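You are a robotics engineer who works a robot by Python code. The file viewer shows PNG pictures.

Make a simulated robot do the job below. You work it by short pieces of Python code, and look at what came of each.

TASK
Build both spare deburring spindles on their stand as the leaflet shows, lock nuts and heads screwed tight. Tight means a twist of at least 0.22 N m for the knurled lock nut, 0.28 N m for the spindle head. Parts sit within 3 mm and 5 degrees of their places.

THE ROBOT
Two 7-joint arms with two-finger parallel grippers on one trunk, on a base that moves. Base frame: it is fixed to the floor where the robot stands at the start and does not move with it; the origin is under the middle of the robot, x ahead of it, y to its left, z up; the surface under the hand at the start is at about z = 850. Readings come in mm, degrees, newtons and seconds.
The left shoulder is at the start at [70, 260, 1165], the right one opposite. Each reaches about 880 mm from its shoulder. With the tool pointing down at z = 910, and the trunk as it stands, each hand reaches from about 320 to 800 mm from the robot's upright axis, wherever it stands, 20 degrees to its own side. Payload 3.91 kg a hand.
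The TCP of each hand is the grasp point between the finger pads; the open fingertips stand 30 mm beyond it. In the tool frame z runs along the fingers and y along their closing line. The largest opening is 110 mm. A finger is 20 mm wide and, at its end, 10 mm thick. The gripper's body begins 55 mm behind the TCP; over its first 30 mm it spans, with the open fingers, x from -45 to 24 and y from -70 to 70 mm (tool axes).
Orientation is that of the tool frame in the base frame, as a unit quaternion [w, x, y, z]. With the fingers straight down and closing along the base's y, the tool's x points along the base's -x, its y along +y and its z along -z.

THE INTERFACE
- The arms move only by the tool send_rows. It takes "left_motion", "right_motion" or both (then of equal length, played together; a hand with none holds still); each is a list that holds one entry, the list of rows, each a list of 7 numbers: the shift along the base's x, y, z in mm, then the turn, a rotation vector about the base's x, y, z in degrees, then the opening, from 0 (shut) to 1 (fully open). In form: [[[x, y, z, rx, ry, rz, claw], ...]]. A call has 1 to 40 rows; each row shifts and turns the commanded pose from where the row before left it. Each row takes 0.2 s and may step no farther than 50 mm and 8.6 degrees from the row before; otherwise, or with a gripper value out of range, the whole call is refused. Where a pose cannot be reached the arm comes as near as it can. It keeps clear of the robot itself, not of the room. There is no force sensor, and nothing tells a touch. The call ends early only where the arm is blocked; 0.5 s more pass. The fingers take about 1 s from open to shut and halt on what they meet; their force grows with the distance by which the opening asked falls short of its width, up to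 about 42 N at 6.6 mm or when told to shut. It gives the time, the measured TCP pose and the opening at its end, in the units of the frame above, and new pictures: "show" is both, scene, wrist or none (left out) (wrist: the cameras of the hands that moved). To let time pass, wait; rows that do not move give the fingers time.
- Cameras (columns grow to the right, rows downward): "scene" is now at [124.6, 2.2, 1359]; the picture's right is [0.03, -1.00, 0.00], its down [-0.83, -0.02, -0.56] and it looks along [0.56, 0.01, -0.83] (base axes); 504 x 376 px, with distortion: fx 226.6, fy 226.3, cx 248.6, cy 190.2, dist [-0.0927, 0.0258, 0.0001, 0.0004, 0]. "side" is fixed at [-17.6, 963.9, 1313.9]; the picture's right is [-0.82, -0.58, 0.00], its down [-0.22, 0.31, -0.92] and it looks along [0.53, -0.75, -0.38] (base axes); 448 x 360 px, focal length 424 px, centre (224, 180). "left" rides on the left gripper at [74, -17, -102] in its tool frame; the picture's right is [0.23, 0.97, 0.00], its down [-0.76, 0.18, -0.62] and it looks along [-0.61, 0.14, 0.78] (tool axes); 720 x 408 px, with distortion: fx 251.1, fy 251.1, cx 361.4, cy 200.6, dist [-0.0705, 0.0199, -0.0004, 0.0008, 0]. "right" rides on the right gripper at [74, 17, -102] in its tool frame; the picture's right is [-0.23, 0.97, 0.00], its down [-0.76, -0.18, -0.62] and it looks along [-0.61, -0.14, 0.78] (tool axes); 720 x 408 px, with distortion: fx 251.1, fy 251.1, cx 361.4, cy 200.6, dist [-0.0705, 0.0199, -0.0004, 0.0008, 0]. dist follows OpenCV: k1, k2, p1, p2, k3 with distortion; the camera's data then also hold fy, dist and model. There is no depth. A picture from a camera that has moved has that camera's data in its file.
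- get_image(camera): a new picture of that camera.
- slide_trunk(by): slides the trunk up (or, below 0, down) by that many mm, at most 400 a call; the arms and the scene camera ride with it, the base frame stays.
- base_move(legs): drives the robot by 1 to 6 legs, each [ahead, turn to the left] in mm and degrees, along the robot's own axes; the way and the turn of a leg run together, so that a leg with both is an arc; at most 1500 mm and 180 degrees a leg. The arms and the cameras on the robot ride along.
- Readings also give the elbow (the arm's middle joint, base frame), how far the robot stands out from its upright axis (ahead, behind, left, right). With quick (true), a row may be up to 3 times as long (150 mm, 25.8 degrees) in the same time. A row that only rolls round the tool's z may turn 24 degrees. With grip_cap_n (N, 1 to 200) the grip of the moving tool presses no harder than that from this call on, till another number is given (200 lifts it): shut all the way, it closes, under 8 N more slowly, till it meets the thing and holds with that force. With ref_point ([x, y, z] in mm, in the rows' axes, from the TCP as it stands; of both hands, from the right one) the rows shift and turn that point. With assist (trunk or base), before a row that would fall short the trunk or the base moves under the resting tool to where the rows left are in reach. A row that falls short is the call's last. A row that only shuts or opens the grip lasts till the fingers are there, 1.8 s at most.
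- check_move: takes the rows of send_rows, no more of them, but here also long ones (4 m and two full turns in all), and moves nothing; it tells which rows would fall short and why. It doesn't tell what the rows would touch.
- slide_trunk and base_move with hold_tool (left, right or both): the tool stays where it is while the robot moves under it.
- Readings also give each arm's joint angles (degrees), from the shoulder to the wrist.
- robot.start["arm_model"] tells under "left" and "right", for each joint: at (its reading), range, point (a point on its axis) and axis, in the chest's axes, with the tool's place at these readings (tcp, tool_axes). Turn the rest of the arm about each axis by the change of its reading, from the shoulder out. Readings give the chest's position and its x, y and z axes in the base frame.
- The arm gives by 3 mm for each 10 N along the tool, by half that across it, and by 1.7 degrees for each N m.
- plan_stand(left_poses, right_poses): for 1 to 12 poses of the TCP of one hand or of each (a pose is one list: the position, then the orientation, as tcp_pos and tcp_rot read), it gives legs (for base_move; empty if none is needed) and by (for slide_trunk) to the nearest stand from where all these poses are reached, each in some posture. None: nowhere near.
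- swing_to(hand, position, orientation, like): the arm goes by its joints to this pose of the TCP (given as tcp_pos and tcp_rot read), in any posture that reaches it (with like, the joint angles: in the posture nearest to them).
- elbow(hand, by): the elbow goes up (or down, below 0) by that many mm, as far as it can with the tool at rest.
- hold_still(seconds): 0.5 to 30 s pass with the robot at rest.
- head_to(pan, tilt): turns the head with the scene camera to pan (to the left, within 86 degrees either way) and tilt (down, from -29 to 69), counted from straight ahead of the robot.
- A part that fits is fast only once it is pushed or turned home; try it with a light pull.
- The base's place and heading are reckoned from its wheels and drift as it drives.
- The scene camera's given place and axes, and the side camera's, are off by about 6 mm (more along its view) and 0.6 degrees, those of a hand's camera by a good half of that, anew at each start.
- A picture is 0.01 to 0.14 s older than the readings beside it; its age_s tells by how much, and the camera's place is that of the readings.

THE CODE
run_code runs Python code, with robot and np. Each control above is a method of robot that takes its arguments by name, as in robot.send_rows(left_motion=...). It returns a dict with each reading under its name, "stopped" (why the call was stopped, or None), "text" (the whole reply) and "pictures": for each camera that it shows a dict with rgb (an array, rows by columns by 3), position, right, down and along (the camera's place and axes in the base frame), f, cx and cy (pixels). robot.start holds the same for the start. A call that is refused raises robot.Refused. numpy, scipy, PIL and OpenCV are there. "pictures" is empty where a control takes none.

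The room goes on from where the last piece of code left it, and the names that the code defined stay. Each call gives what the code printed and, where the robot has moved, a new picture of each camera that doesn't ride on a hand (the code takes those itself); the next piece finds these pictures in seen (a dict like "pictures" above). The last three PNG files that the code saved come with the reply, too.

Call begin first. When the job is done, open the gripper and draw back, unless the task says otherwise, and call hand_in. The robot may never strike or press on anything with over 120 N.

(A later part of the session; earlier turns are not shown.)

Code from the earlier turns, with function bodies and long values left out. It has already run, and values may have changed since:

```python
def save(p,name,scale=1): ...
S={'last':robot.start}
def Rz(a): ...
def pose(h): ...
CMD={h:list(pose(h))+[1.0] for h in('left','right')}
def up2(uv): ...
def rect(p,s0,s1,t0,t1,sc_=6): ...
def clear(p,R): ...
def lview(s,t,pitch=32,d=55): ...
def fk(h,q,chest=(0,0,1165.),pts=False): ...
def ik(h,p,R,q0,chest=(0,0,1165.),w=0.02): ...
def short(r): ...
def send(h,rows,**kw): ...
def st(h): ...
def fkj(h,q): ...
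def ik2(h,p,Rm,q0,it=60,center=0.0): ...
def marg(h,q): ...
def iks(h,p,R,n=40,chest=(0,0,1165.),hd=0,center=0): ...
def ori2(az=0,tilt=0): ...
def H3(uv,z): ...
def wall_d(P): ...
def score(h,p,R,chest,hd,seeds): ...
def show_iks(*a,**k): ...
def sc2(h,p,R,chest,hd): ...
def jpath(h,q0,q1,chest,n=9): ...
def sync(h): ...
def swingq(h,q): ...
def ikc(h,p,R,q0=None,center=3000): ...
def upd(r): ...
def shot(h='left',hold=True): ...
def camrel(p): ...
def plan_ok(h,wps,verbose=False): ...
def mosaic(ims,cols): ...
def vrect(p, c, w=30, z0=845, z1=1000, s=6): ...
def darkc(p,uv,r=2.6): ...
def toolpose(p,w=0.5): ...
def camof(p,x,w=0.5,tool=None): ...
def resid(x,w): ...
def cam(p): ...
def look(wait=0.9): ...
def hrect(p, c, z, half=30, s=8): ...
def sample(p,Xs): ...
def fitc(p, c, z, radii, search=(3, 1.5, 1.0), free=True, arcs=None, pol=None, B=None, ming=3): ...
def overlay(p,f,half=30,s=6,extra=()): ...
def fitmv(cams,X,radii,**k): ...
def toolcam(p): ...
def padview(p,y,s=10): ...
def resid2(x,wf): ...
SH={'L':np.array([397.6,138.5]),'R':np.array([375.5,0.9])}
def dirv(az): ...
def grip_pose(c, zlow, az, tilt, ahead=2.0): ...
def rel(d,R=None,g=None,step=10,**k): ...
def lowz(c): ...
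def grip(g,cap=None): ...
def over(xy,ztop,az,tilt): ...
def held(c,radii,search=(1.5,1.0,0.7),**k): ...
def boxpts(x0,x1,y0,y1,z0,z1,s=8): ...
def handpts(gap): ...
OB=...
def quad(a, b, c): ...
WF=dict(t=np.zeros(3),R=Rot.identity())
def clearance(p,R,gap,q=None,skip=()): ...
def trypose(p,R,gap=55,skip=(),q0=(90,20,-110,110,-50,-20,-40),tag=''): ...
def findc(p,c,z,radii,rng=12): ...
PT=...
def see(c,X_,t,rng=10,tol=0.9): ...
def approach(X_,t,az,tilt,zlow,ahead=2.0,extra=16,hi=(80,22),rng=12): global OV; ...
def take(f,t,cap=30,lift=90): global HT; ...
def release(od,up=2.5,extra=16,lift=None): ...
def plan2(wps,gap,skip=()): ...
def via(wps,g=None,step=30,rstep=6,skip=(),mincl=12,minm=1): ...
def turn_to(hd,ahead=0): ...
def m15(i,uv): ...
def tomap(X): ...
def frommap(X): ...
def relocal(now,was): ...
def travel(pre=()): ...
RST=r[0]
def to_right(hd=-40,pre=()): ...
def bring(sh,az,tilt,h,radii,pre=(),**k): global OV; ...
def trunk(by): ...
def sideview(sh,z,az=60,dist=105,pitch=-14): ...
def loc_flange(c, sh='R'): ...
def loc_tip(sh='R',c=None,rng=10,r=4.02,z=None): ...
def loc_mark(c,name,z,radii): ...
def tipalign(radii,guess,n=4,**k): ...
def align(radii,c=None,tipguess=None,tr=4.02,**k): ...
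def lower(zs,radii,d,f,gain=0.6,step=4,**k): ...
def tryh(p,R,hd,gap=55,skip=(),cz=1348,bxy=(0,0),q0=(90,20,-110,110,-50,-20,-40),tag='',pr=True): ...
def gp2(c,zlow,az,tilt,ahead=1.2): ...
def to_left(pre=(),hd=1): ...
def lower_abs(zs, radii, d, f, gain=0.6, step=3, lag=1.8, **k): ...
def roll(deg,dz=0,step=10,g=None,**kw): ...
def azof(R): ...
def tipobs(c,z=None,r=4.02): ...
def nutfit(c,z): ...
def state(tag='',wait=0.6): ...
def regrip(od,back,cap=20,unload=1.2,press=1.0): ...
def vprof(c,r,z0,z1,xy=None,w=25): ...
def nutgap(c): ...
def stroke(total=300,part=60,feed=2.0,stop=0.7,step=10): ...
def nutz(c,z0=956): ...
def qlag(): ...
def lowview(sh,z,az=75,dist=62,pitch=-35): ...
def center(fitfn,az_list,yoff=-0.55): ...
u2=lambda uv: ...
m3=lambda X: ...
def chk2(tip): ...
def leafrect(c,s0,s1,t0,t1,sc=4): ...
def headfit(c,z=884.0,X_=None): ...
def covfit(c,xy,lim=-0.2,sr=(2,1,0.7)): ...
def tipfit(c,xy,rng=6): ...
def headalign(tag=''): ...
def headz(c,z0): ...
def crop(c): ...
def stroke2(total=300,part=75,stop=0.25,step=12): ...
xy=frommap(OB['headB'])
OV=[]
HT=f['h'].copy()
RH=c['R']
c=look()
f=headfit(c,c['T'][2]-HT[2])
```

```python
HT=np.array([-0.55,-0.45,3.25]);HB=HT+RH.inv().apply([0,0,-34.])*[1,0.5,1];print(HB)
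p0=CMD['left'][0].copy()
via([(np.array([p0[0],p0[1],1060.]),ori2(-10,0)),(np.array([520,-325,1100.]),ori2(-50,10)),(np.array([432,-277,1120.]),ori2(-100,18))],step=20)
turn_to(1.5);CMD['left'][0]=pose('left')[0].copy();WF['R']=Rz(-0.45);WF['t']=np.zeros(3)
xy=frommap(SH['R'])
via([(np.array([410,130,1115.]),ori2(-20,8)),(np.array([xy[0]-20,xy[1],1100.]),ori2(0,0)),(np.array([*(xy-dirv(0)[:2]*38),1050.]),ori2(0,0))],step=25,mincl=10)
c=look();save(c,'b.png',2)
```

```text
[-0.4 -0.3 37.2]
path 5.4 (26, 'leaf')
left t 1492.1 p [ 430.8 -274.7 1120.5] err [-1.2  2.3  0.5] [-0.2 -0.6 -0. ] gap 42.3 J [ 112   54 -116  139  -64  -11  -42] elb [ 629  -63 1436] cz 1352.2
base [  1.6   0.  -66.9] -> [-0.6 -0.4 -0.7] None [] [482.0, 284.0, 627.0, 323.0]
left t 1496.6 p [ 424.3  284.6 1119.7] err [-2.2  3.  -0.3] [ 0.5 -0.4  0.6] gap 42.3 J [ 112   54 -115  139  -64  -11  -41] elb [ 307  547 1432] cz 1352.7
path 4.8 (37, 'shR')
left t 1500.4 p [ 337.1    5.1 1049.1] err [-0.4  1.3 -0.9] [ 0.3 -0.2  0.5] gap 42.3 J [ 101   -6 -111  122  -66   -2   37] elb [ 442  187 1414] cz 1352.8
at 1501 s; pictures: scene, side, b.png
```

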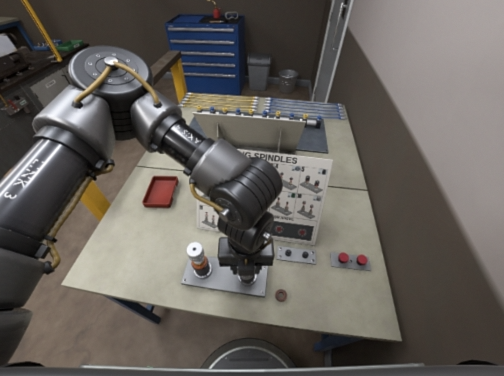

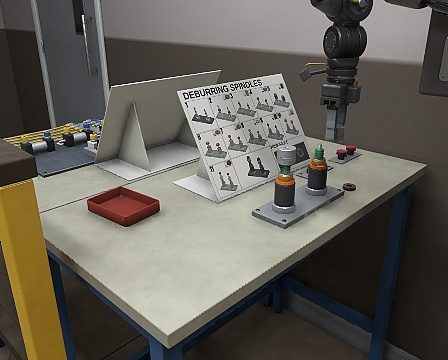

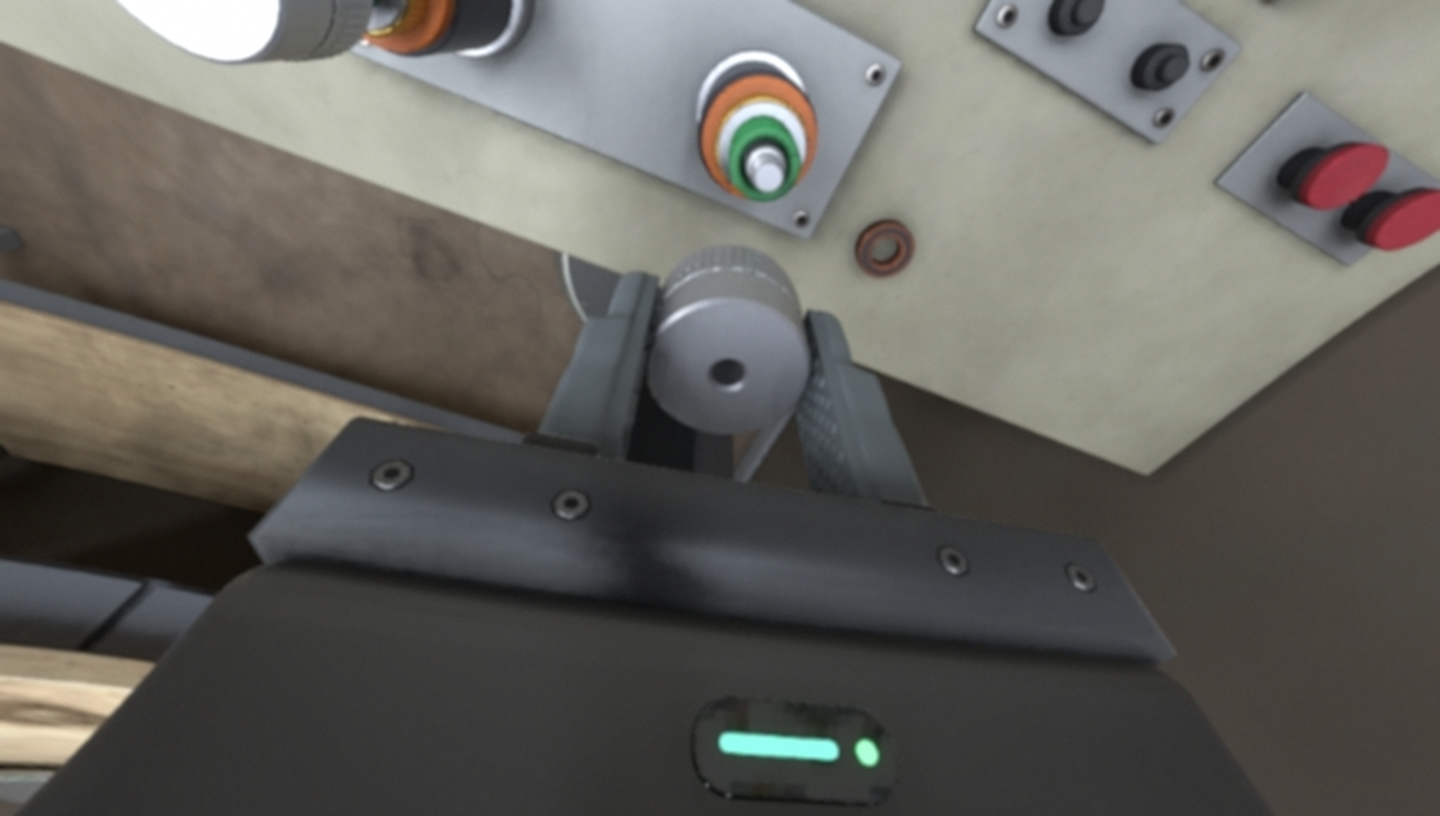

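```python
OV=[];D=[]
ft=tipfit(c,xy,8);fc=covfit(c,ft['c']);print(ft['c'],ft['n'],ft['s'],fc['c'],fc['n'],'tip-cover',ft['c'][:2]-fc['c'][:2]);OV+=[overlay(c,ft),overlay(c,fc)];D.append(ft['c'][:2]-fc['c'][:2])
assert ft['n']>50 and ft['s']>0.6
relocal(ft['c'],SH['R']);xy=ft['c'][:2]
via([(np.array([*(xy-dirv(100)[:2]*32),1048.]),ori2(100,0))],mincl=10,rstep=8);c=look()
ft=tipfit(c,xy,5);fc=covfit(c,ft['c']);print(ft['c'],ft['n'],ft['s'],fc['c'],fc['n'],'tip-cover',ft['c'][:2]-fc['c'][:2]);OV+=[overlay(c,ft),overlay(c,fc)];D.append(ft['c'][:2]-fc['c'][:2])
assert ft['n']>50 and ft['s']>0.6
DTC=D[1]
save(np.hstack(OV),'b.png');OV=[]
hb=c['T']+c['R'].apply(HB);rel(np.r_[ft['c'][:2],998.5]-hb,step=8,quiet=True)
a1=headalign();roll(-70,step=15);a1=headalign();roll(95,step=15);a2=headalign()
save(np.hstack(OV),'a.png')
```

```text
[374.    1.9 993.5] 60 0.8463319 [374.    2.2 934.2] 27 tip-cover [-0.  -0.2]
frame -0.16 deg [1.5 0.  0. ]
path 13.8 (28, 'shR')
left t 1504.3 p [ 378.6  -31.1 1046.4] err [-1.  -1.5 -1.6] [0.1 0.8 0.5] gap 42.3 J [  98   -7 -108  109  -69    3  126] elb [ 441  180 1396] cz 1352.5
[374.6  -0.  993.5] 61 0.7599824 [374.5   0.  934.2] 27 tip-cover [ 0.1 -0.1]
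 az 100 J7 126 bottom [375.1  -0.1 998.6] cover [374.6   0.4] 30 d [-0.36, 0.45] depth 0.56 lat 0.16 | rim off [0.08, -0.06] 21 T-cmd [ 0.  -1.3 -1. ]
 az 30 J7 58 bottom [375.6   0.9 999.1] cover [374.7   1.2] 29 d [-0.8, 0.17] depth -0.47 lat 0.67 | rim off [0.14, -0.01] 24 T-cmd [ 0.3 -1.1 -0.6]
 az 125 J7 151 bottom [376.2  -0.4 999.4] cover [375.6   0.6] 23 d [-0.46, 0.91] depth 0.95 lat -0.37 | rim off [0.0, -0.15] 23 T-cmd [ 0.7 -1.2 -0.3]
at 1513 s; pictures: scene, side, b.png, a.png
```

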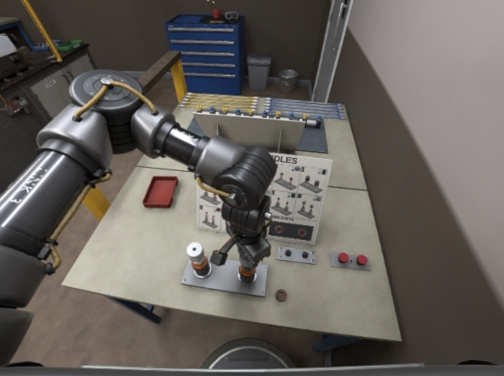

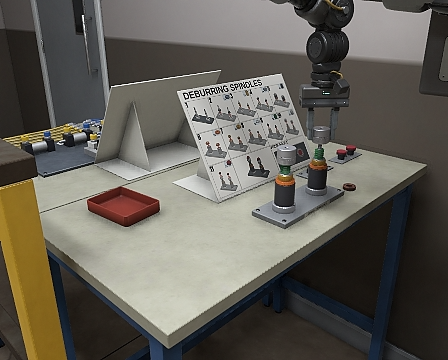

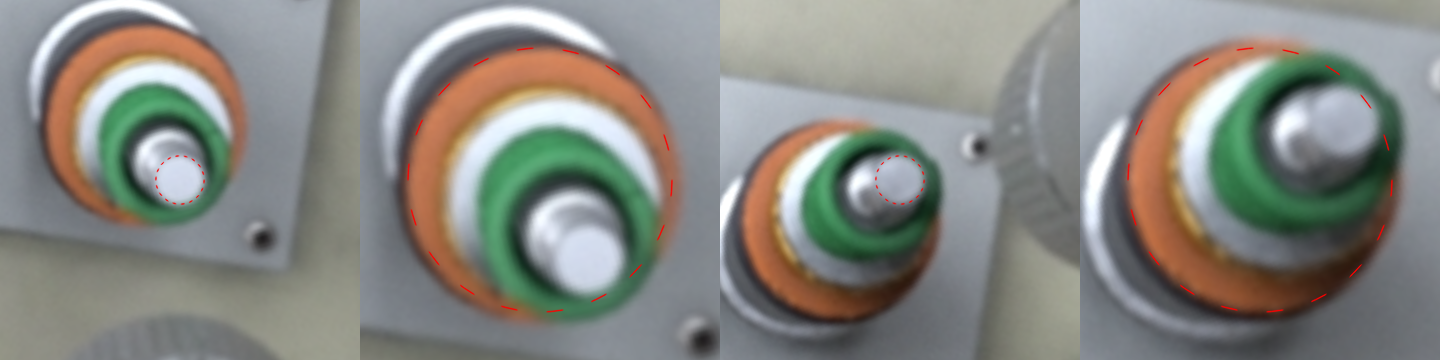

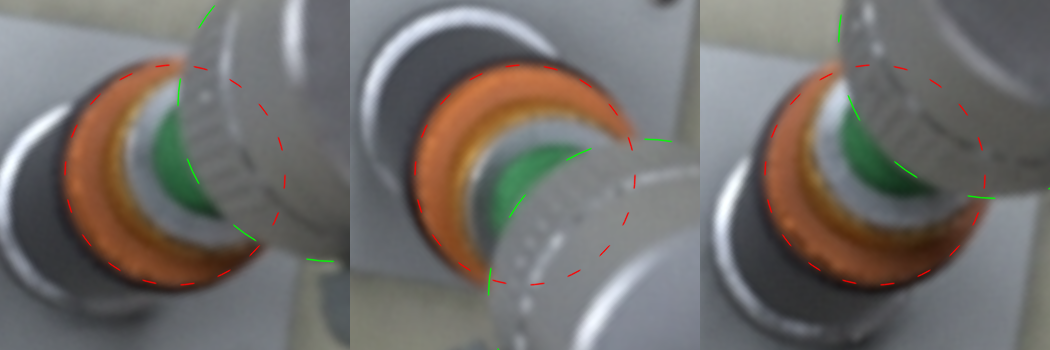

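```python
OV=[]
print('tilt',a2['c']['R'].apply([0,0,1])[:2]*57.3,a1['c']['R'].apply([0,0,1])[:2]*57.3)
rel([-0.5,0.6,-4],step=3,quiet=True);a=headalign()
for i in range(5):
    dd=0.5*a['d'] if np.linalg.norm(a['d'])>0.5 else np.zeros(2)
    rel([*dd,-2.5],step=2.5,quiet=True);a=headalign()
    lag=(a['c']['T']-CMD['left'][0])[2]+0.5
    if lag>1.6: print('stop',lag);break
f=headfit(a['c'],a['c']['T'][2]-HT[2]);OV.pop()
save(mosaic(OV,3),'a.png')
```

```text
tilt [-0.6 -0.3] [-0.3  0.6]
 az 125 J7 150 bottom [376.    0.3 995.3] cover [375.8   0.7] 28 d [-0.06, 0.4] depth 0.31 lat -0.25 | rim off [-0.09, -0.11] 18 T-cmd [ 1.  -1.2 -0.4]
 az 125 J7 150 bottom [375.4   1.1 991.6] cover [374.7   1.6] 29 d [-0.56, 0.42] depth 0.70 lat 0.06 | rim off [-0.07, -0.13] 20 T-cmd [ 0.5 -0.4 -1.5]
 az 125 J7 150 bottom [375.1   0.8 989.5] cover [374.8   1.2] 26 d [-0.16, 0.31] depth 0.33 lat -0.13 | rim off [-0.04, -0.09] 23 T-cmd [ 0.4 -0.9 -1.2]
 az 125 J7 150 bottom [374.9   0.5 988.6] cover [374.6   0.6] 31 d [-0.21, 0.14] depth 0.25 lat 0.03 | rim off [0.09, -0.16] 17 T-cmd [-0.  -1.3  0.5]
 az 125 J7 150 bottom [374.9   0.5 988.6] cover [374.4   0.7] 28 d [-0.4, 0.19] depth 0.43 lat 0.12 | rim off [0.12, -0.04] 18 T-cmd [-0.1 -1.3  2.9]
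stop 3.4272209360012766
   head [ 374.9    0.5 1022.6] d [10.4 40.6] n 104 in tool [-0.36, -0.45, 3.25] gap 42.3
at 1520 s; pictures: scene, side, a.png
```

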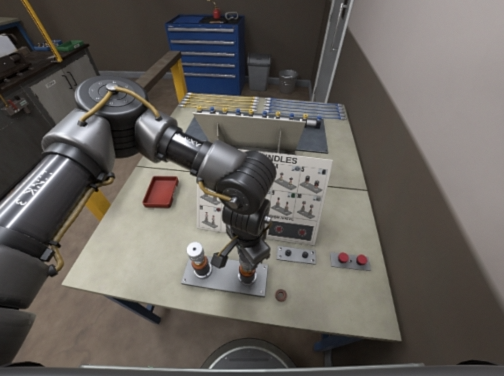

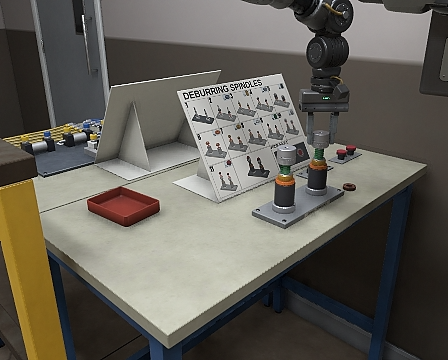

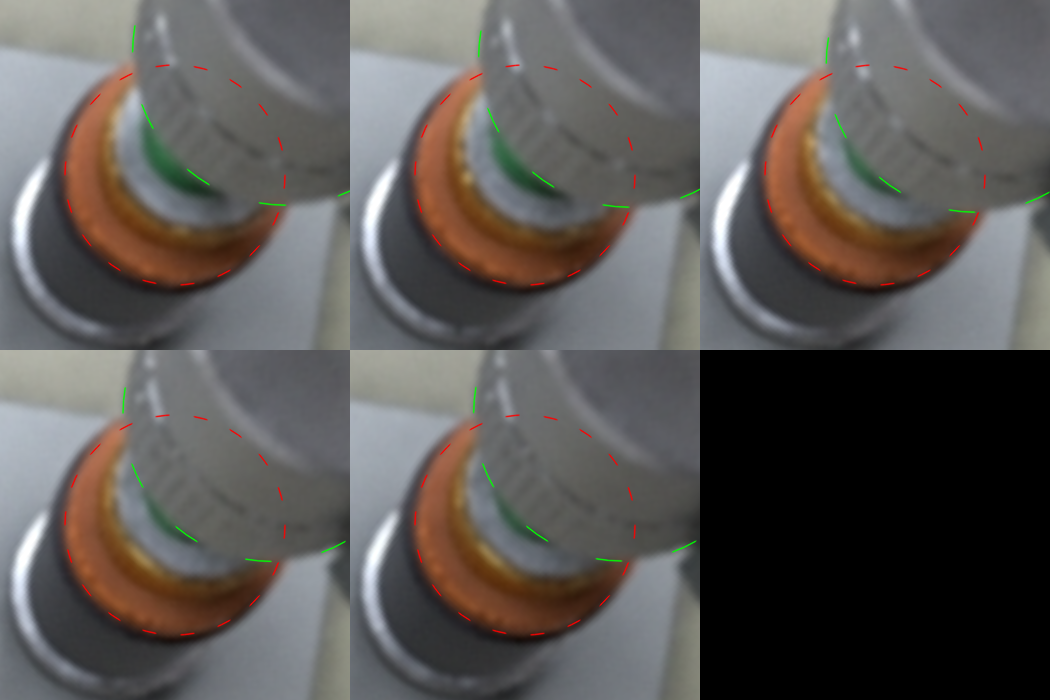

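```python
OV=[];CR=[]
zh=headz(a['c'],1022.3)
rel([0,0,1.0],quiet=True)
c=stroke2(300,100,stop=1.0)
L0=c['lag']
for k in range(3):
    c0=regrip(43,300,cap=22,unload=1.4 if k==0 else 0.8,press=2.0);zh=headz(c0,zh-1.2)
    c=stroke2(300,100,stop=1.0)
    if c['bot']: break
save(mosaic(CR[-6:],3),'a.png')
```

```text
head top 1023.1 (by cover alone 1023.2; n 30,99) axis in tool [-0.1 -0.6  2.8]
100 az 25 J7 53 lag 0.50 tilt [0.34, 0.01] T [ 374.3    1.2 1025.1] T-cmd [-0.8 -1.2  1.1] gap 42.3
200 az -75 J7 -46 lag 0.28 tilt [-0.18, -0.25] T [ 375.1    1.7 1024.6] T-cmd [-0.1 -0.7  0.6] gap 42.3
300 az -175 J7 -146 lag 0.35 tilt [-0.22, 0.25] T [ 375.7    1.2 1024.3] T-cmd [ 0.6 -1.2  0.4] gap 42.3
gap 55.3
open az 125 J7 150 lag 0.46 tilt [-0.25, 0.47] T [ 375.1    1.  1024.6] T-cmd [-0.1 -1.3 -0.7] gap 55.3
gap 47.1
gap 42.4
   head top 1021.5 (by cover alone 1021.6; n 23,102) axis in tool [-0.6  0.1  3.1]
100 az 25 J7 52 lag 0.05 tilt [0.43, 0.02] T [ 375.5    1.7 1024.3] T-cmd [ 0.3 -0.6  1. ] gap 42.3
200 az -75 J7 -46 lag 0.08 tilt [-0.13, -0.24] T [ 374.4    1.6 1023.9] T-cmd [-0.8 -0.7  0.6] gap 42.3
300 az -175 J7 -146 lag 0.06 tilt [-0.35, 0.3] T [ 373.8    1.4 1022.8] T-cmd [-1.3 -1.  -0.5] gap 42.3
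gap 55.5
open az 125 J7 150 lag 0.49 tilt [-0.47, 0.71] T [ 375.5    1.8 1024.6] T-cmd [ 0.4 -0.6  0.4] gap 55.5
gap 47.4
gap 42.4
   head top 1020.6 (by cover alone 1020.8; n 25,105) axis in tool [-1.  -0.8  4. ]
100 az 25 J7 52 lag 0.40 tilt [0.29, -0.12] T [ 374.8    0.7 1023.1] T-cmd [-0.3 -1.7  1. ] gap 42.4
200 az -75 J7 -46 lag 0.49 tilt [-0.2, -0.26] T [ 375.1    1.1 1023.1] T-cmd [-0.1 -1.3  1. ] gap 42.4
300 az -175 J7 -146 lag 0.49 tilt [-0.22, 0.18] T [ 374.5    1.6 1022.2] T-cmd [-0.7 -0.8  0.1] gap 42.4
gap 55.4
open az 125 J7 150 lag 0.31 tilt [-0.37, 0.61] T [ 375.9    1.3 1022. ] T-cmd [ 0.8 -1.1 -0.9] gap 55.4
gap 47.3
gap 42.5
   head top 1019.1 (by cover alone 1019.3; n 29,97) axis in tool [-0.7 -1.2  2.8]
100 az 25 J7 52 lag 0.12 tilt [0.26, -0.07] T [ 374.8    1.  1021. ] T-cmd [-0.3 -1.4  0. ] gap 42.5
200 az -75 J7 -46 lag 0.11 tilt [-0.09, -0.26] T [ 374.9    0.7 1020.8] T-cmd [-0.2 -1.7 -0.2] gap 42.5
300 az -175 J7 -146 lag 0.35 tilt [-0.25, 0.07] T [ 375.2    1.4 1018.9] T-cmd [ 0.1 -1.  -2. ] gap 42.5
at 1578 s; pictures: scene, side, a.png
```

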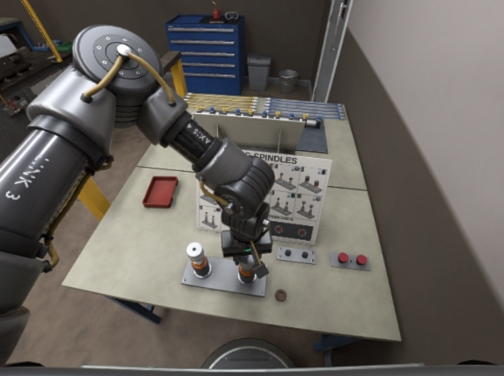

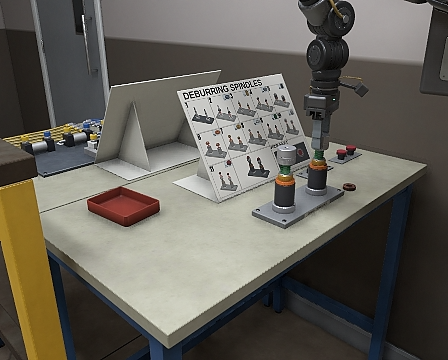

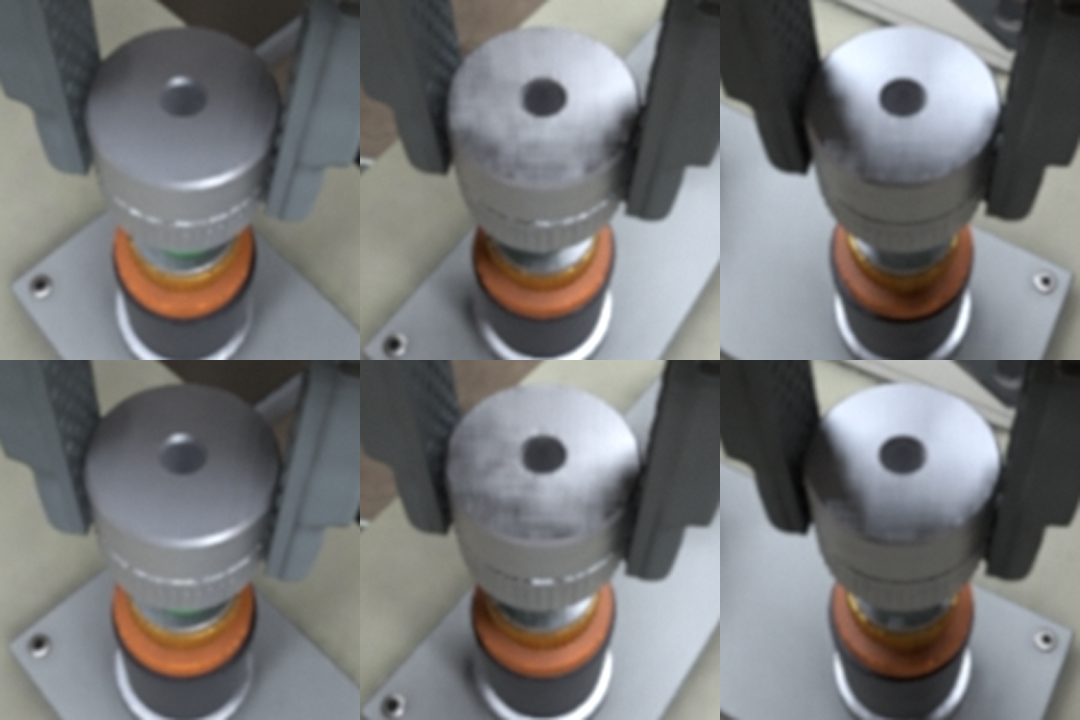

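```python
CR=[]
for k in range(3):
    c0=regrip(43,300,cap=22,unload=0.0,press=1.5);zh=headz(c0,zh-1.1)
    c=stroke2(300,37.5,stop=1.1,step=10)
    if c['bot']: break
    rel([0,0,0.8],quiet=True)
save(mosaic(CR[-6:],3),'a.png')
```

```text
gap 55.4
open az 126 J7 150 lag 0.54 tilt [-0.36, 0.57] T [ 376.6    2.3 1019.9] T-cmd [ 1.4 -0.1 -1. ] gap 55.4
gap 47.6
gap 42.8
   head top 1017.7 (by cover alone 1017.8; n 21,93) axis in tool [-0.7 -0.9  2.3]
37 az 88 J7 113 lag 0.55 tilt [0.31, 0.31] T [ 375.2    2.2 1019.8] T-cmd [ 0.1 -0.2  0.4] gap 42.6
75 az 50 J7 76 lag 0.27 tilt [0.32, 0.12] T [ 375.8    1.7 1018.8] T-cmd [ 0.6 -0.6 -0.7] gap 42.6
112 az 13 J7 40 lag 0.19 tilt [0.26, -0.02] T [ 375.8    1.5 1019.2] T-cmd [ 0.6 -0.9 -0.2] gap 42.6
150 az -25 J7 3 lag 0.16 tilt [0.16, -0.14] T [ 375.3    0.6 1019.7] T-cmd [ 0.1 -1.8  0.3] gap 42.6
187 az -62 J7 -33 lag 0.24 tilt [-0.17, -0.29] T [ 375.     0.5 1018.9] T-cmd [-0.1 -1.8 -0.5] gap 42.6
225 az -100 J7 -71 lag 0.22 tilt [-0.34, -0.24] T [ 375.     1.2 1018.8] T-cmd [-0.1 -1.2 -0.6] gap 42.6
262 az -137 J7 -109 lag 0.41 tilt [-0.39, 0.16] T [ 374.7    1.4 1019. ] T-cmd [-0.4 -1.  -0.4] gap 42.2
bottomed?
at 1598 s; pictures: scene, side, a.png
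```

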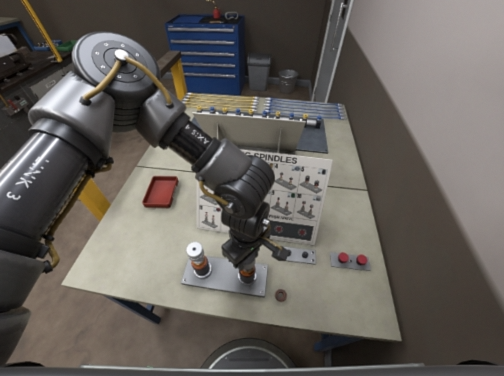

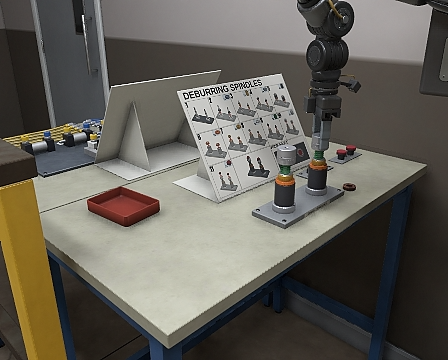

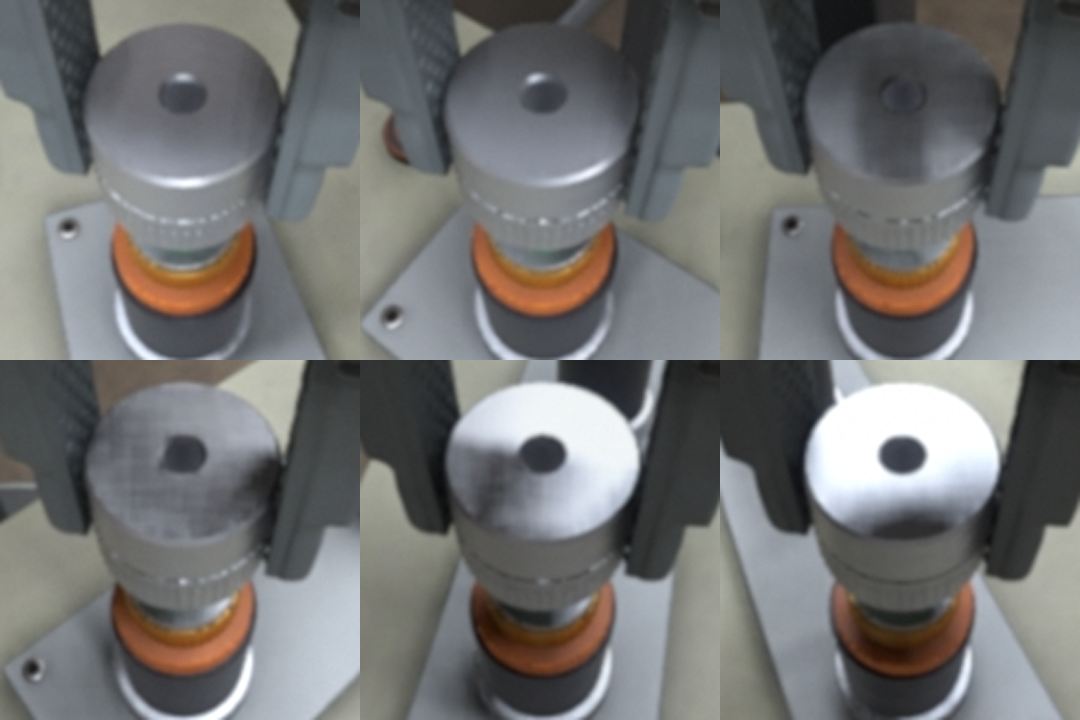

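```python
CR=[]
c0=regrip(43,262,cap=22,unload=0.0,press=1.2);zh=headz(c0,1016.6)
c=state('gripped');l0=c['lag']
for i in range(14):
    roll(-20,step=10);c=state('%d'%(20*i+20),wait=0.5);CR.append(crop(c))
    if c['lag']-0.35>0.75: break
save(mosaic(CR[-6:],3),'a.png')
```

```text
gap 55.5
open az 125 J7 149 lag 0.03 tilt [-0.31, 0.66] T [ 376.1    2.  1018.3] T-cmd [ 1.  -0.4 -1.1] gap 55.5
gap 47.5
gap 42.3
   head top 1017.1 (by cover alone 1017.3; n 27,101) axis in tool [-1.1 -1.2  1.2]
gripped az 125 J7 149 lag 0.04 tilt [-0.4, 0.65] T [ 375.3    0.8 1018.5] T-cmd [ 0.2 -1.5  0.3] gap 42.3
20 az 105 J7 129 lag 0.32 tilt [-0.24, 0.87] T [ 375.8    0.6 1018. ] T-cmd [ 0.6 -1.8 -0.2] gap 42.3
40 az 85 J7 110 lag 0.45 tilt [0.03, 0.81] T [ 375.9    0.7 1018.4] T-cmd [ 0.8 -1.6  0.2] gap 42.3
60 az 65 J7 90 lag 0.62 tilt [0.31, 0.66] T [ 375.9    0.9 1017.8] T-cmd [ 0.8 -1.4 -0.4] gap 42.2
80 az 45 J7 71 lag 0.57 tilt [0.22, 0.09] T [ 375.7    1.4 1016.9] T-cmd [ 0.6 -1.  -1.3] gap 42.3
100 az 25 J7 51 lag 0.54 tilt [0.56, 0.17] T [ 375.9    1.3 1016.1] T-cmd [ 0.8 -1.  -2.1] gap 42.3
120 az 5 J7 32 lag 0.84 tilt [0.16, -0.34] T [ 375.9    1.7 1018. ] T-cmd [ 0.7 -0.7 -0.3] gap 42.4
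140 az -15 J7 13 lag 0.98 tilt [0.35, -0.52] T [ 375.4    0.8 1017.2] T-cmd [ 0.2 -1.6 -1. ] gap 42.1
160 az -35 J7 -7 lag 0.86 tilt [0.15, -0.75] T [ 374.9    1.3 1016.6] T-cmd [-0.3 -1.1 -1.6] gap 42.2
180 az -55 J7 -26 lag 0.88 tilt [-0.36, -0.32] T [ 374.8    1.1 1016.4] T-cmd [-0.4 -1.2 -1.8] gap 42.3
200 az -74 J7 -46 lag 1.03 tilt [-0.34, -0.16] T [ 374.5    1.8 1017.5] T-cmd [-0.6 -0.6 -0.8] gap 42.2
220 az -95 J7 -67 lag 0.51 tilt [-0.47, -0.06] T [ 374.4    1.1 1017.7] T-cmd [-0.7 -1.3 -0.6] gap 41.6
240 az -115 J7 -87 lag 0.87 tilt [-0.47, 0.09] T [ 376.     2.5 1017.4] T-cmd [ 0.8  0.1 -0.9] gap 42.5
260 az -135 J7 -106 lag 0.55 tilt [-0.5, -0.16] T [ 375.4    1.4 1017.3] T-cmd [ 0.3 -1.  -0.9] gap 42.3
280 az -155 J7 -126 lag 0.73 tilt [-0.66, -0.19] T [ 376.3    1.9 1017.5] T-cmd [ 1.2 -0.5 -0.8] gap 42.0
at 1624 s; pictures: scene, side, a.png
```

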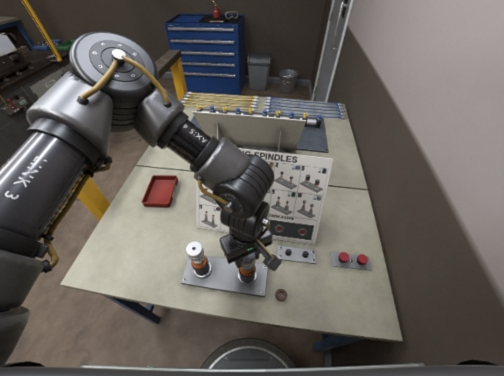

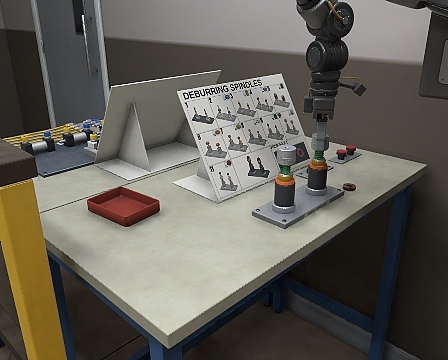

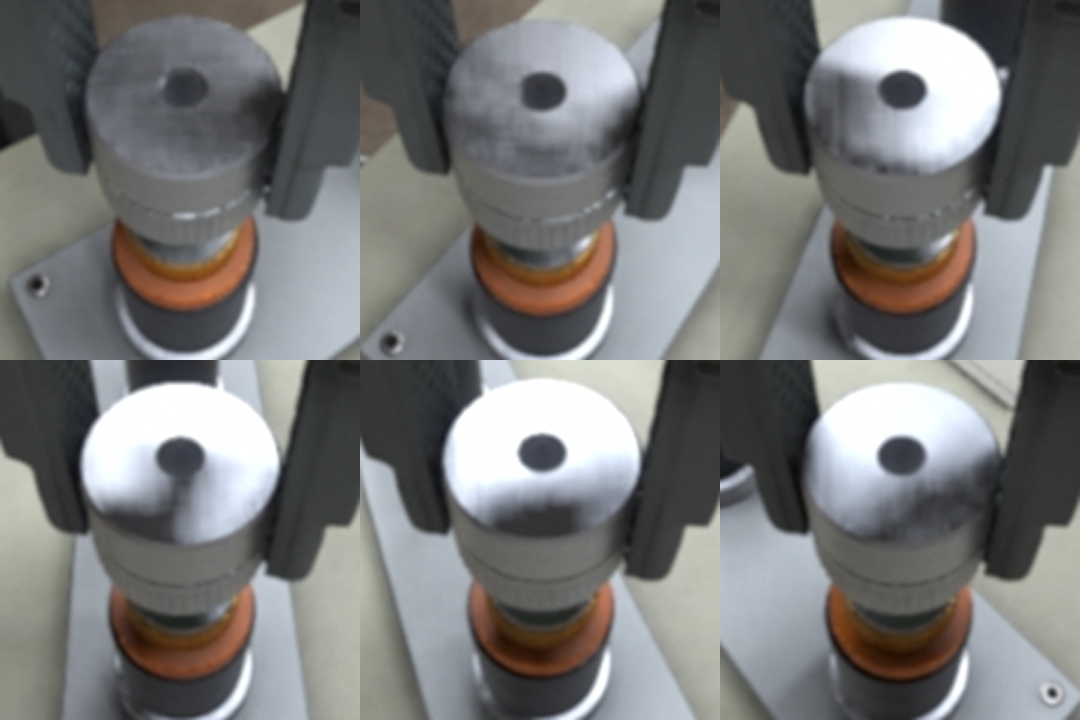

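```python
roll(1.0)
c0=regrip(43,250,cap=200,unload=0.0,press=0.5);zh=headz(c0,1016.5)
c=state('gripped');l0=c['lag']
for i in range(12):
    roll(-3,step=3);l=qlag();print(3*(i+1),'lag %.2f'%(l-l0),'gap',S['last']['left_finger_gap'])
    if l-l0>1.3: break
c=state('end')
```

```text
gap 55.3
open az 96 J7 120 lag 0.37 tilt [0.1, 0.63] T [ 376.     1.9 1016.6] T-cmd [ 0.9 -0.5 -1.6] gap 55.3
gap 47.2
gap 42.4
   head top 1014.8 (by cover alone 1014.9; n 31,47) axis in tool [-1.  -0.8  1.8]
gripped az 96 J7 120 lag 0.46 tilt [0.22, 0.3] T [ 375.6    2.5 1016.5] T-cmd [ 0.4  0.1 -1.2] gap 42.4
3 lag 0.96 gap 42.7
6 lag 0.98 gap 42.2
9 lag 0.67 gap 41.7
12 lag 1.19 gap 41.7
15 lag 1.79 gap 41.7
end az 82 J7 107 lag 1.91 tilt [0.36, 0.43] T [ 375.     1.2 1016.2] T-cmd [-0.1 -1.2 -1.5] gap 41.5
at 1635 s; pictures: scene, side
```

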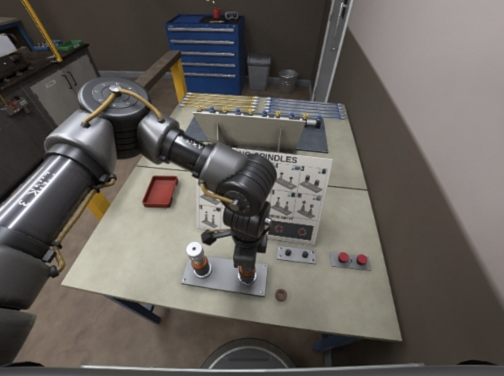

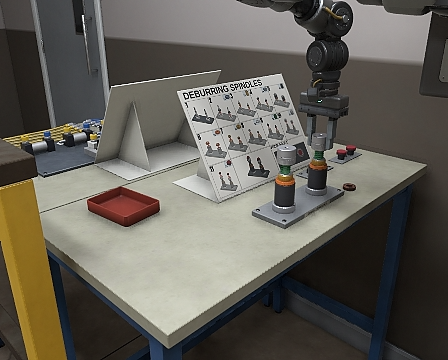

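```python
roll(1.3);grip(60/110);CMD['left'][0]=pose('left')[0].copy()
rel([0,0,40],step=8,quiet=True);rel([0,0,40],step=20,quiet=True)
OB['hdR']=[*SH['R'],22,1017]
for hd in(-35,-45,-55):
  for n in('st1','st2'):
    xs=np.array(OB[n][:2])
    for az in(-10,80):
        tryh(np.r_[xs,898],ori2(az,0),hd,46,skip=(n,),cz=1350,q0=(80,20,-110,90,-50,0,az-hd-20),tag='%s az %d'%(n,az))
    tryh(np.r_[xs,1000],ori2(80,0),hd,46,skip=(n,),cz=1350,q0=(80,20,-110,90,-50,0,80-hd-20),tag='   up')
```

```text
gap 59.2
st1 az -10 [ 426. -313.  898.] hd -35 14 [  79   -9 -116   61  -63    2    8] [(9, 'st2'), (51, 'leaf'), (91, 'wall')]
st1 az 80 [ 426. -313.  898.] hd -35 14 [  79   -9 -115   60  -65    1   97] [(38, 'st2'), (64, 'leaf'), (98, 'wall')]
   up [ 426. -313. 1000.] hd -35 17 [  93   -6 -115   75  -66    9  107] [(98, 'wall'), (99, 'st2'), (100, 'leaf')]
st2 az -10 [ 417. -373.  898.] hd -35 0 [  77  -23 -125   35  -62   16    1] [(11, 'st1'), (30, 'wall'), (103, 'leaf')]
st2 az 80 [ 417. -373.  898.] hd -35 0 [  77  -23 -124   35  -63   16   90] [(38, 'wall'), (40, 'st1'), (103, 'table')]
   up [ 417. -373. 1000.] hd -35 5 [  91  -18 -118   54  -67   17  100] [(38, 'wall'), (99, 'st1'), (142, 'leaf')]
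st1 az -10 [ 426. -313.  898.] hd -45 23 [  81    6 -116   77  -61   -3   18] [(9, 'st2'), (51, 'leaf'), (91, 'wall')]
st1 az 80 [ 426. -313.  898.] hd -45 22 [  81    6 -116   77  -62   -3  108] [(38, 'st2'), (64, 'leaf'), (98, 'wall')]
   up [ 426. -313. 1000.] hd -45 20 [  95    7 -117   89  -64    5  117] [(98, 'wall'), (99, 'st2'), (100, 'leaf')]
st2 az -10 [ 417. -373.  898.] hd -45 19 [  80   -4 -116   59  -63    4   12] [(11, 'st1'), (30, 'wall'), (103, 'leaf')]
st2 az 80 [ 417. -373.  898.] hd -45 19 [  79   -4 -115   58  -64    3  100] [(38, 'wall'), (40, 'st1'), (103, 'table')]
   up [ 417. -373. 1000.] hd -45 18 [  92   -1 -115   73  -66   10  111] [(38, 'wall'), (99, 'st1'), (142, 'leaf')]
st1 az -10 [ 426. -313.  898.] hd -55 23 [  81   19 -117   90  -61   -8   25] [(9, 'st2'), (51, 'leaf'), (91, 'wall')]
st1 az 80 [ 426. -313.  898.] hd -55 23 [  81   20 -116   90  -61   -8  115] [(38, 'st2'), (64, 'leaf'), (96, 'wall')]
   up [ 426. -313. 1000.] hd -55 20 [  95   21 -118  102  -64    0  125] [(98, 'wall'), (99, 'st2'), (100, 'leaf')]
st2 az -10 [ 417. -373.  898.] hd -55 23 [  81   11 -116   76  -61   -2   21] [(11, 'st1'), (30, 'wall'), (103, 'leaf')]
st2 az 80 [ 417. -373.  898.] hd -55 22 [  81   11 -115   75  -62   -2  111] [(38, 'wall'), (40, 'st1'), (103, 'table')]
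   up [ 417. -373. 1000.] hd -55 20 [  94   13 -117   88  -64    5  120] [(38, 'wall'), (99, 'st1'), (142, 'leaf')]
at 1639 s; pictures: scene, side
```

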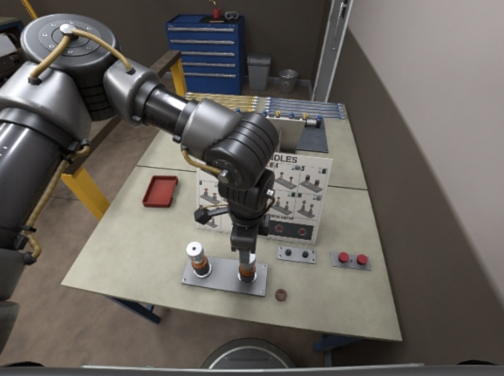

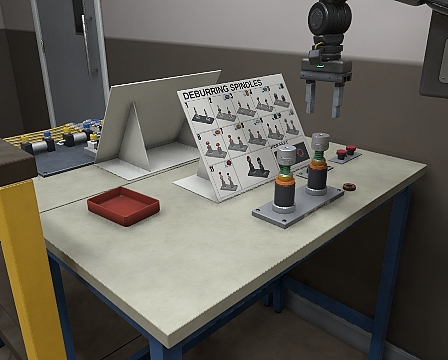

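```python
via([(np.array([430,100,1105.]),ori2(90,0))])
turn_to(-46);CMD['left'][0]=pose('left')[0].copy()
WF['R']=Rz(-1.3);WF['t']=np.zeros(3)
xs=frommap(OB['st1'])
via([(np.array([xs[0],xs[1],1000.]),ori2(80,0))],g=0.8)
c=look();loc_mark(c,'st1',877.7,[RST]);A1=c;xs=frommap(OB['st1'])
via([(np.array([xs[0],xs[1]+10,935.]),ori2(80,0))]);A2=look()
via([(np.array([xs[0],xs[1]-15,935.]),ori2(-10,0))]);A3=look()
save(np.vstack([A2['rgb'],A3['rgb']]),'a.png',1.5)
save(np.hstack([vrect(A2,xs,30,835,895,8),vrect(A3,xs,30,835,895,8)]),'b.png')
```

```text
path 23.4 (52, 'hdR')
left t 1639.9 p [ 428.9   99.7 1103.9] err [-1.1 -0.3 -1.1] [-0.1  0.9  0.2] gap 59.2 J [ 108   14 -111  119  -68    8  104] elb [ 434  321 1453] cz 1350.8
base [-0.6 -0.4 -0.7] -> [ -3.5  -0.8 -44.5] None [] [495.0, 284.0, 396.0, 324.0]
left t 1643.9 p [ 378.4 -225.  1104.1] err [ 1.6  1.4 -0.9] [0.6 0.5 0.1] gap 59.2 J [ 108   14 -110  119  -68    8  104] elb [ 533  -69 1453] cz 1350.8
path 22.0 (94, 'leaf')
left t 1646.1 p [ 433.5 -305.4 1001.1] err [ 0.4 -1.9  1.1] [ 0.4  0.8 -0.1] gap 88.7 J [  94    8 -116   89  -64    6  115] elb [ 519 -109 1368] cz 1350.8
st1 [ 433.5 -303.1  877.7] 0.55 35
frame -1.36 deg [-0.1  0.1  0. ]
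path 21.8 (37, 'st1')
left t 1648.0 p [ 433.6 -293.7  935. ] err [ 0.1 -0.6  0. ] [ 0.5  0.9 -0.1] gap 88.7 J [  87    8 -119   85  -61    0  112] elb [ 519 -109 1316] cz 1350.8
path 22.2 (26, 'st2')
left t 1652.7 p [ 433.  -318.6  935.6] err [-0.5 -0.5  0.6] [ 0.8 -0.3 -0.2] gap 88.7 J [  91    2 -127   80  -54    7   24] elb [ 490 -138 1337] cz 1350.7
at 1654 s; pictures: scene, side, a.png, b.png
```

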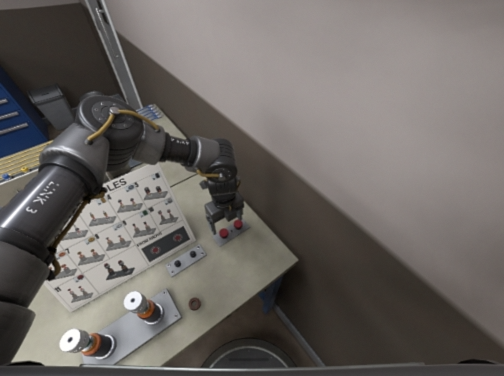

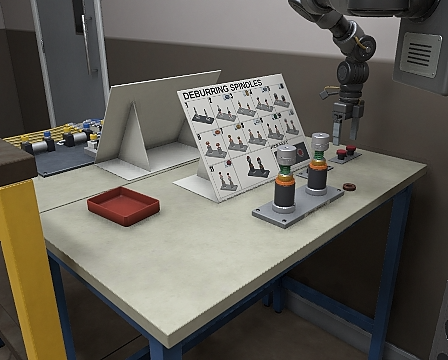

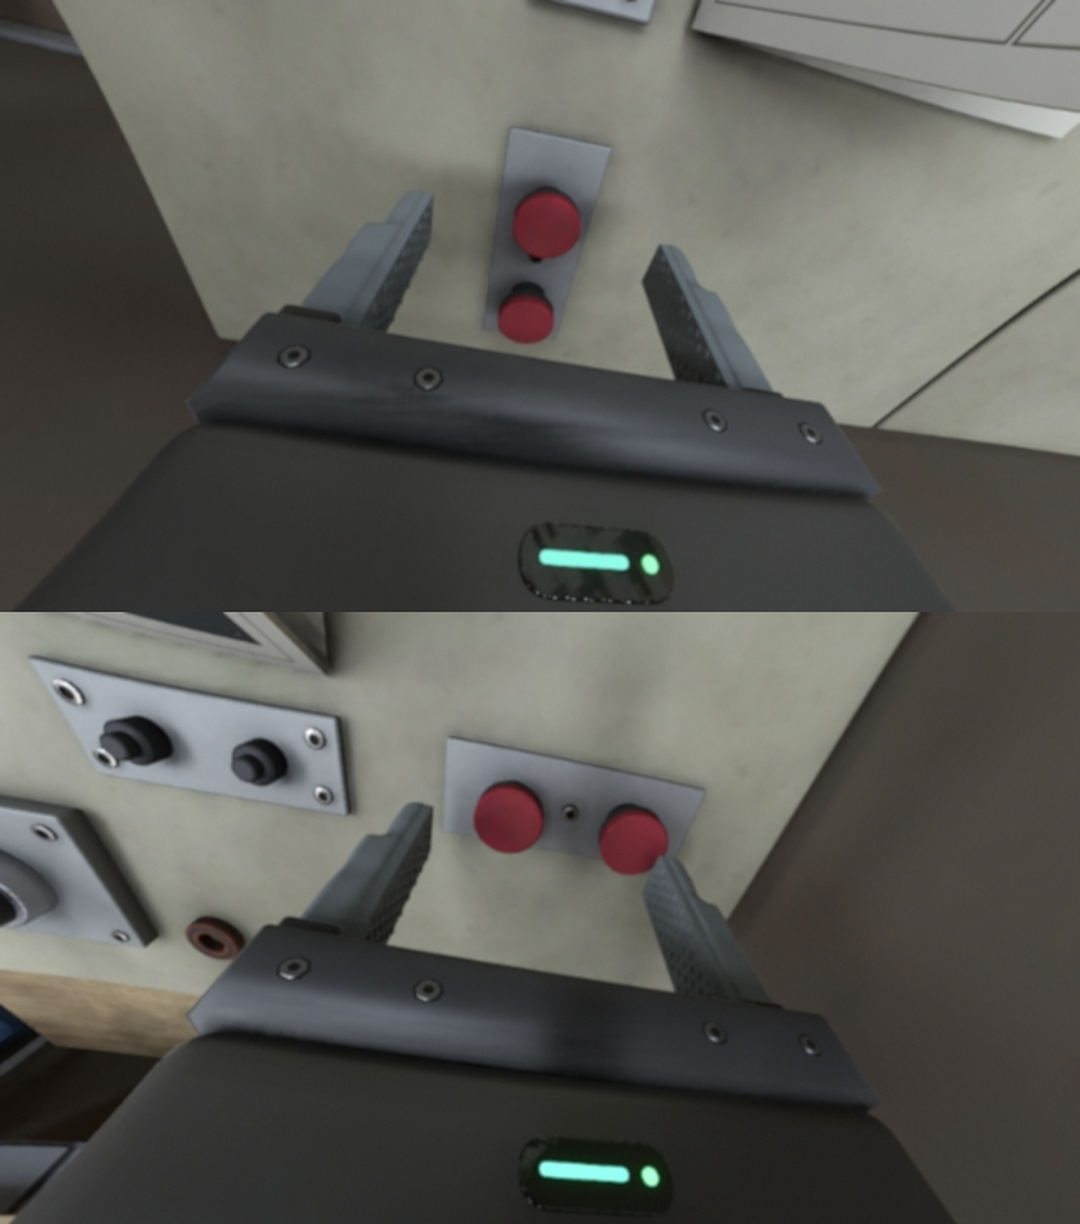

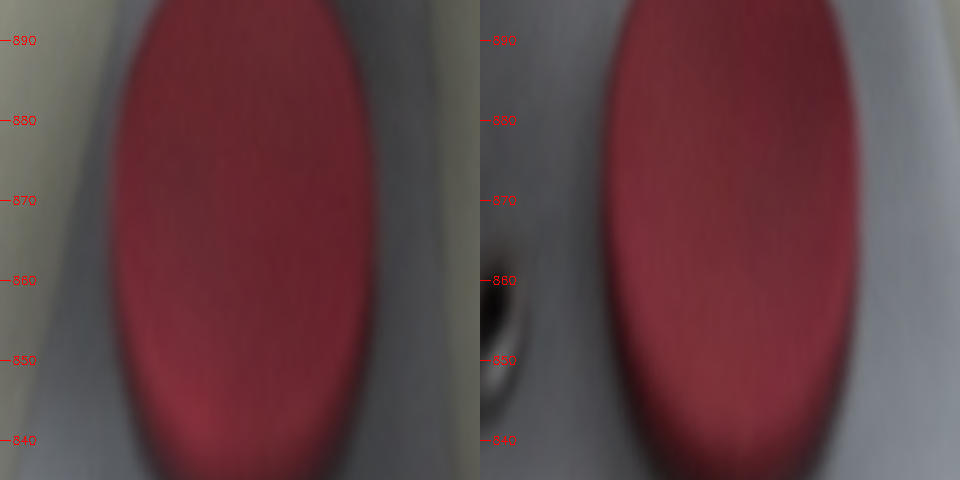

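```python
pl_=np.r_[xs+dirv(110)[:2]*55,893];Rl=ori2(110,-38)
trypose(pl_,Rl,88)
via([(np.array([xs[0],xs[1]+20,960.]),ori2(100,0)),(pl_+[0,0,50],Rl),(pl_,Rl)],mincl=10)
A4=look();save(A4,'a.png',2);print(A4['position'])
save(np.hstack([vrect(A4,xs,30,835,895,10),vrect(A4,frommap(OB['st2']),30,835,895,10)]),'b.png')
```

```text
[ 415. -251.  893.] marg X42 [  86   -5 -147  113  -49  -63 -172] [(32, 'leaf'), (37, 'st1'), (44, 'rust')]
path 19.9 (29, 'hdR')
left t 1659.7 p [ 415.3 -253.5  892.6] err [ 0.6 -2.  -0.4] [-0.4  0.6 -0.4] gap 88.7 J [  65   31 -113  112  -19  -56  109] elb [ 567   46 1192] cz 1349.8
[ 358.3 -146.2  928.8]
at 1661 s; pictures: scene, side, a.png, b.png
```

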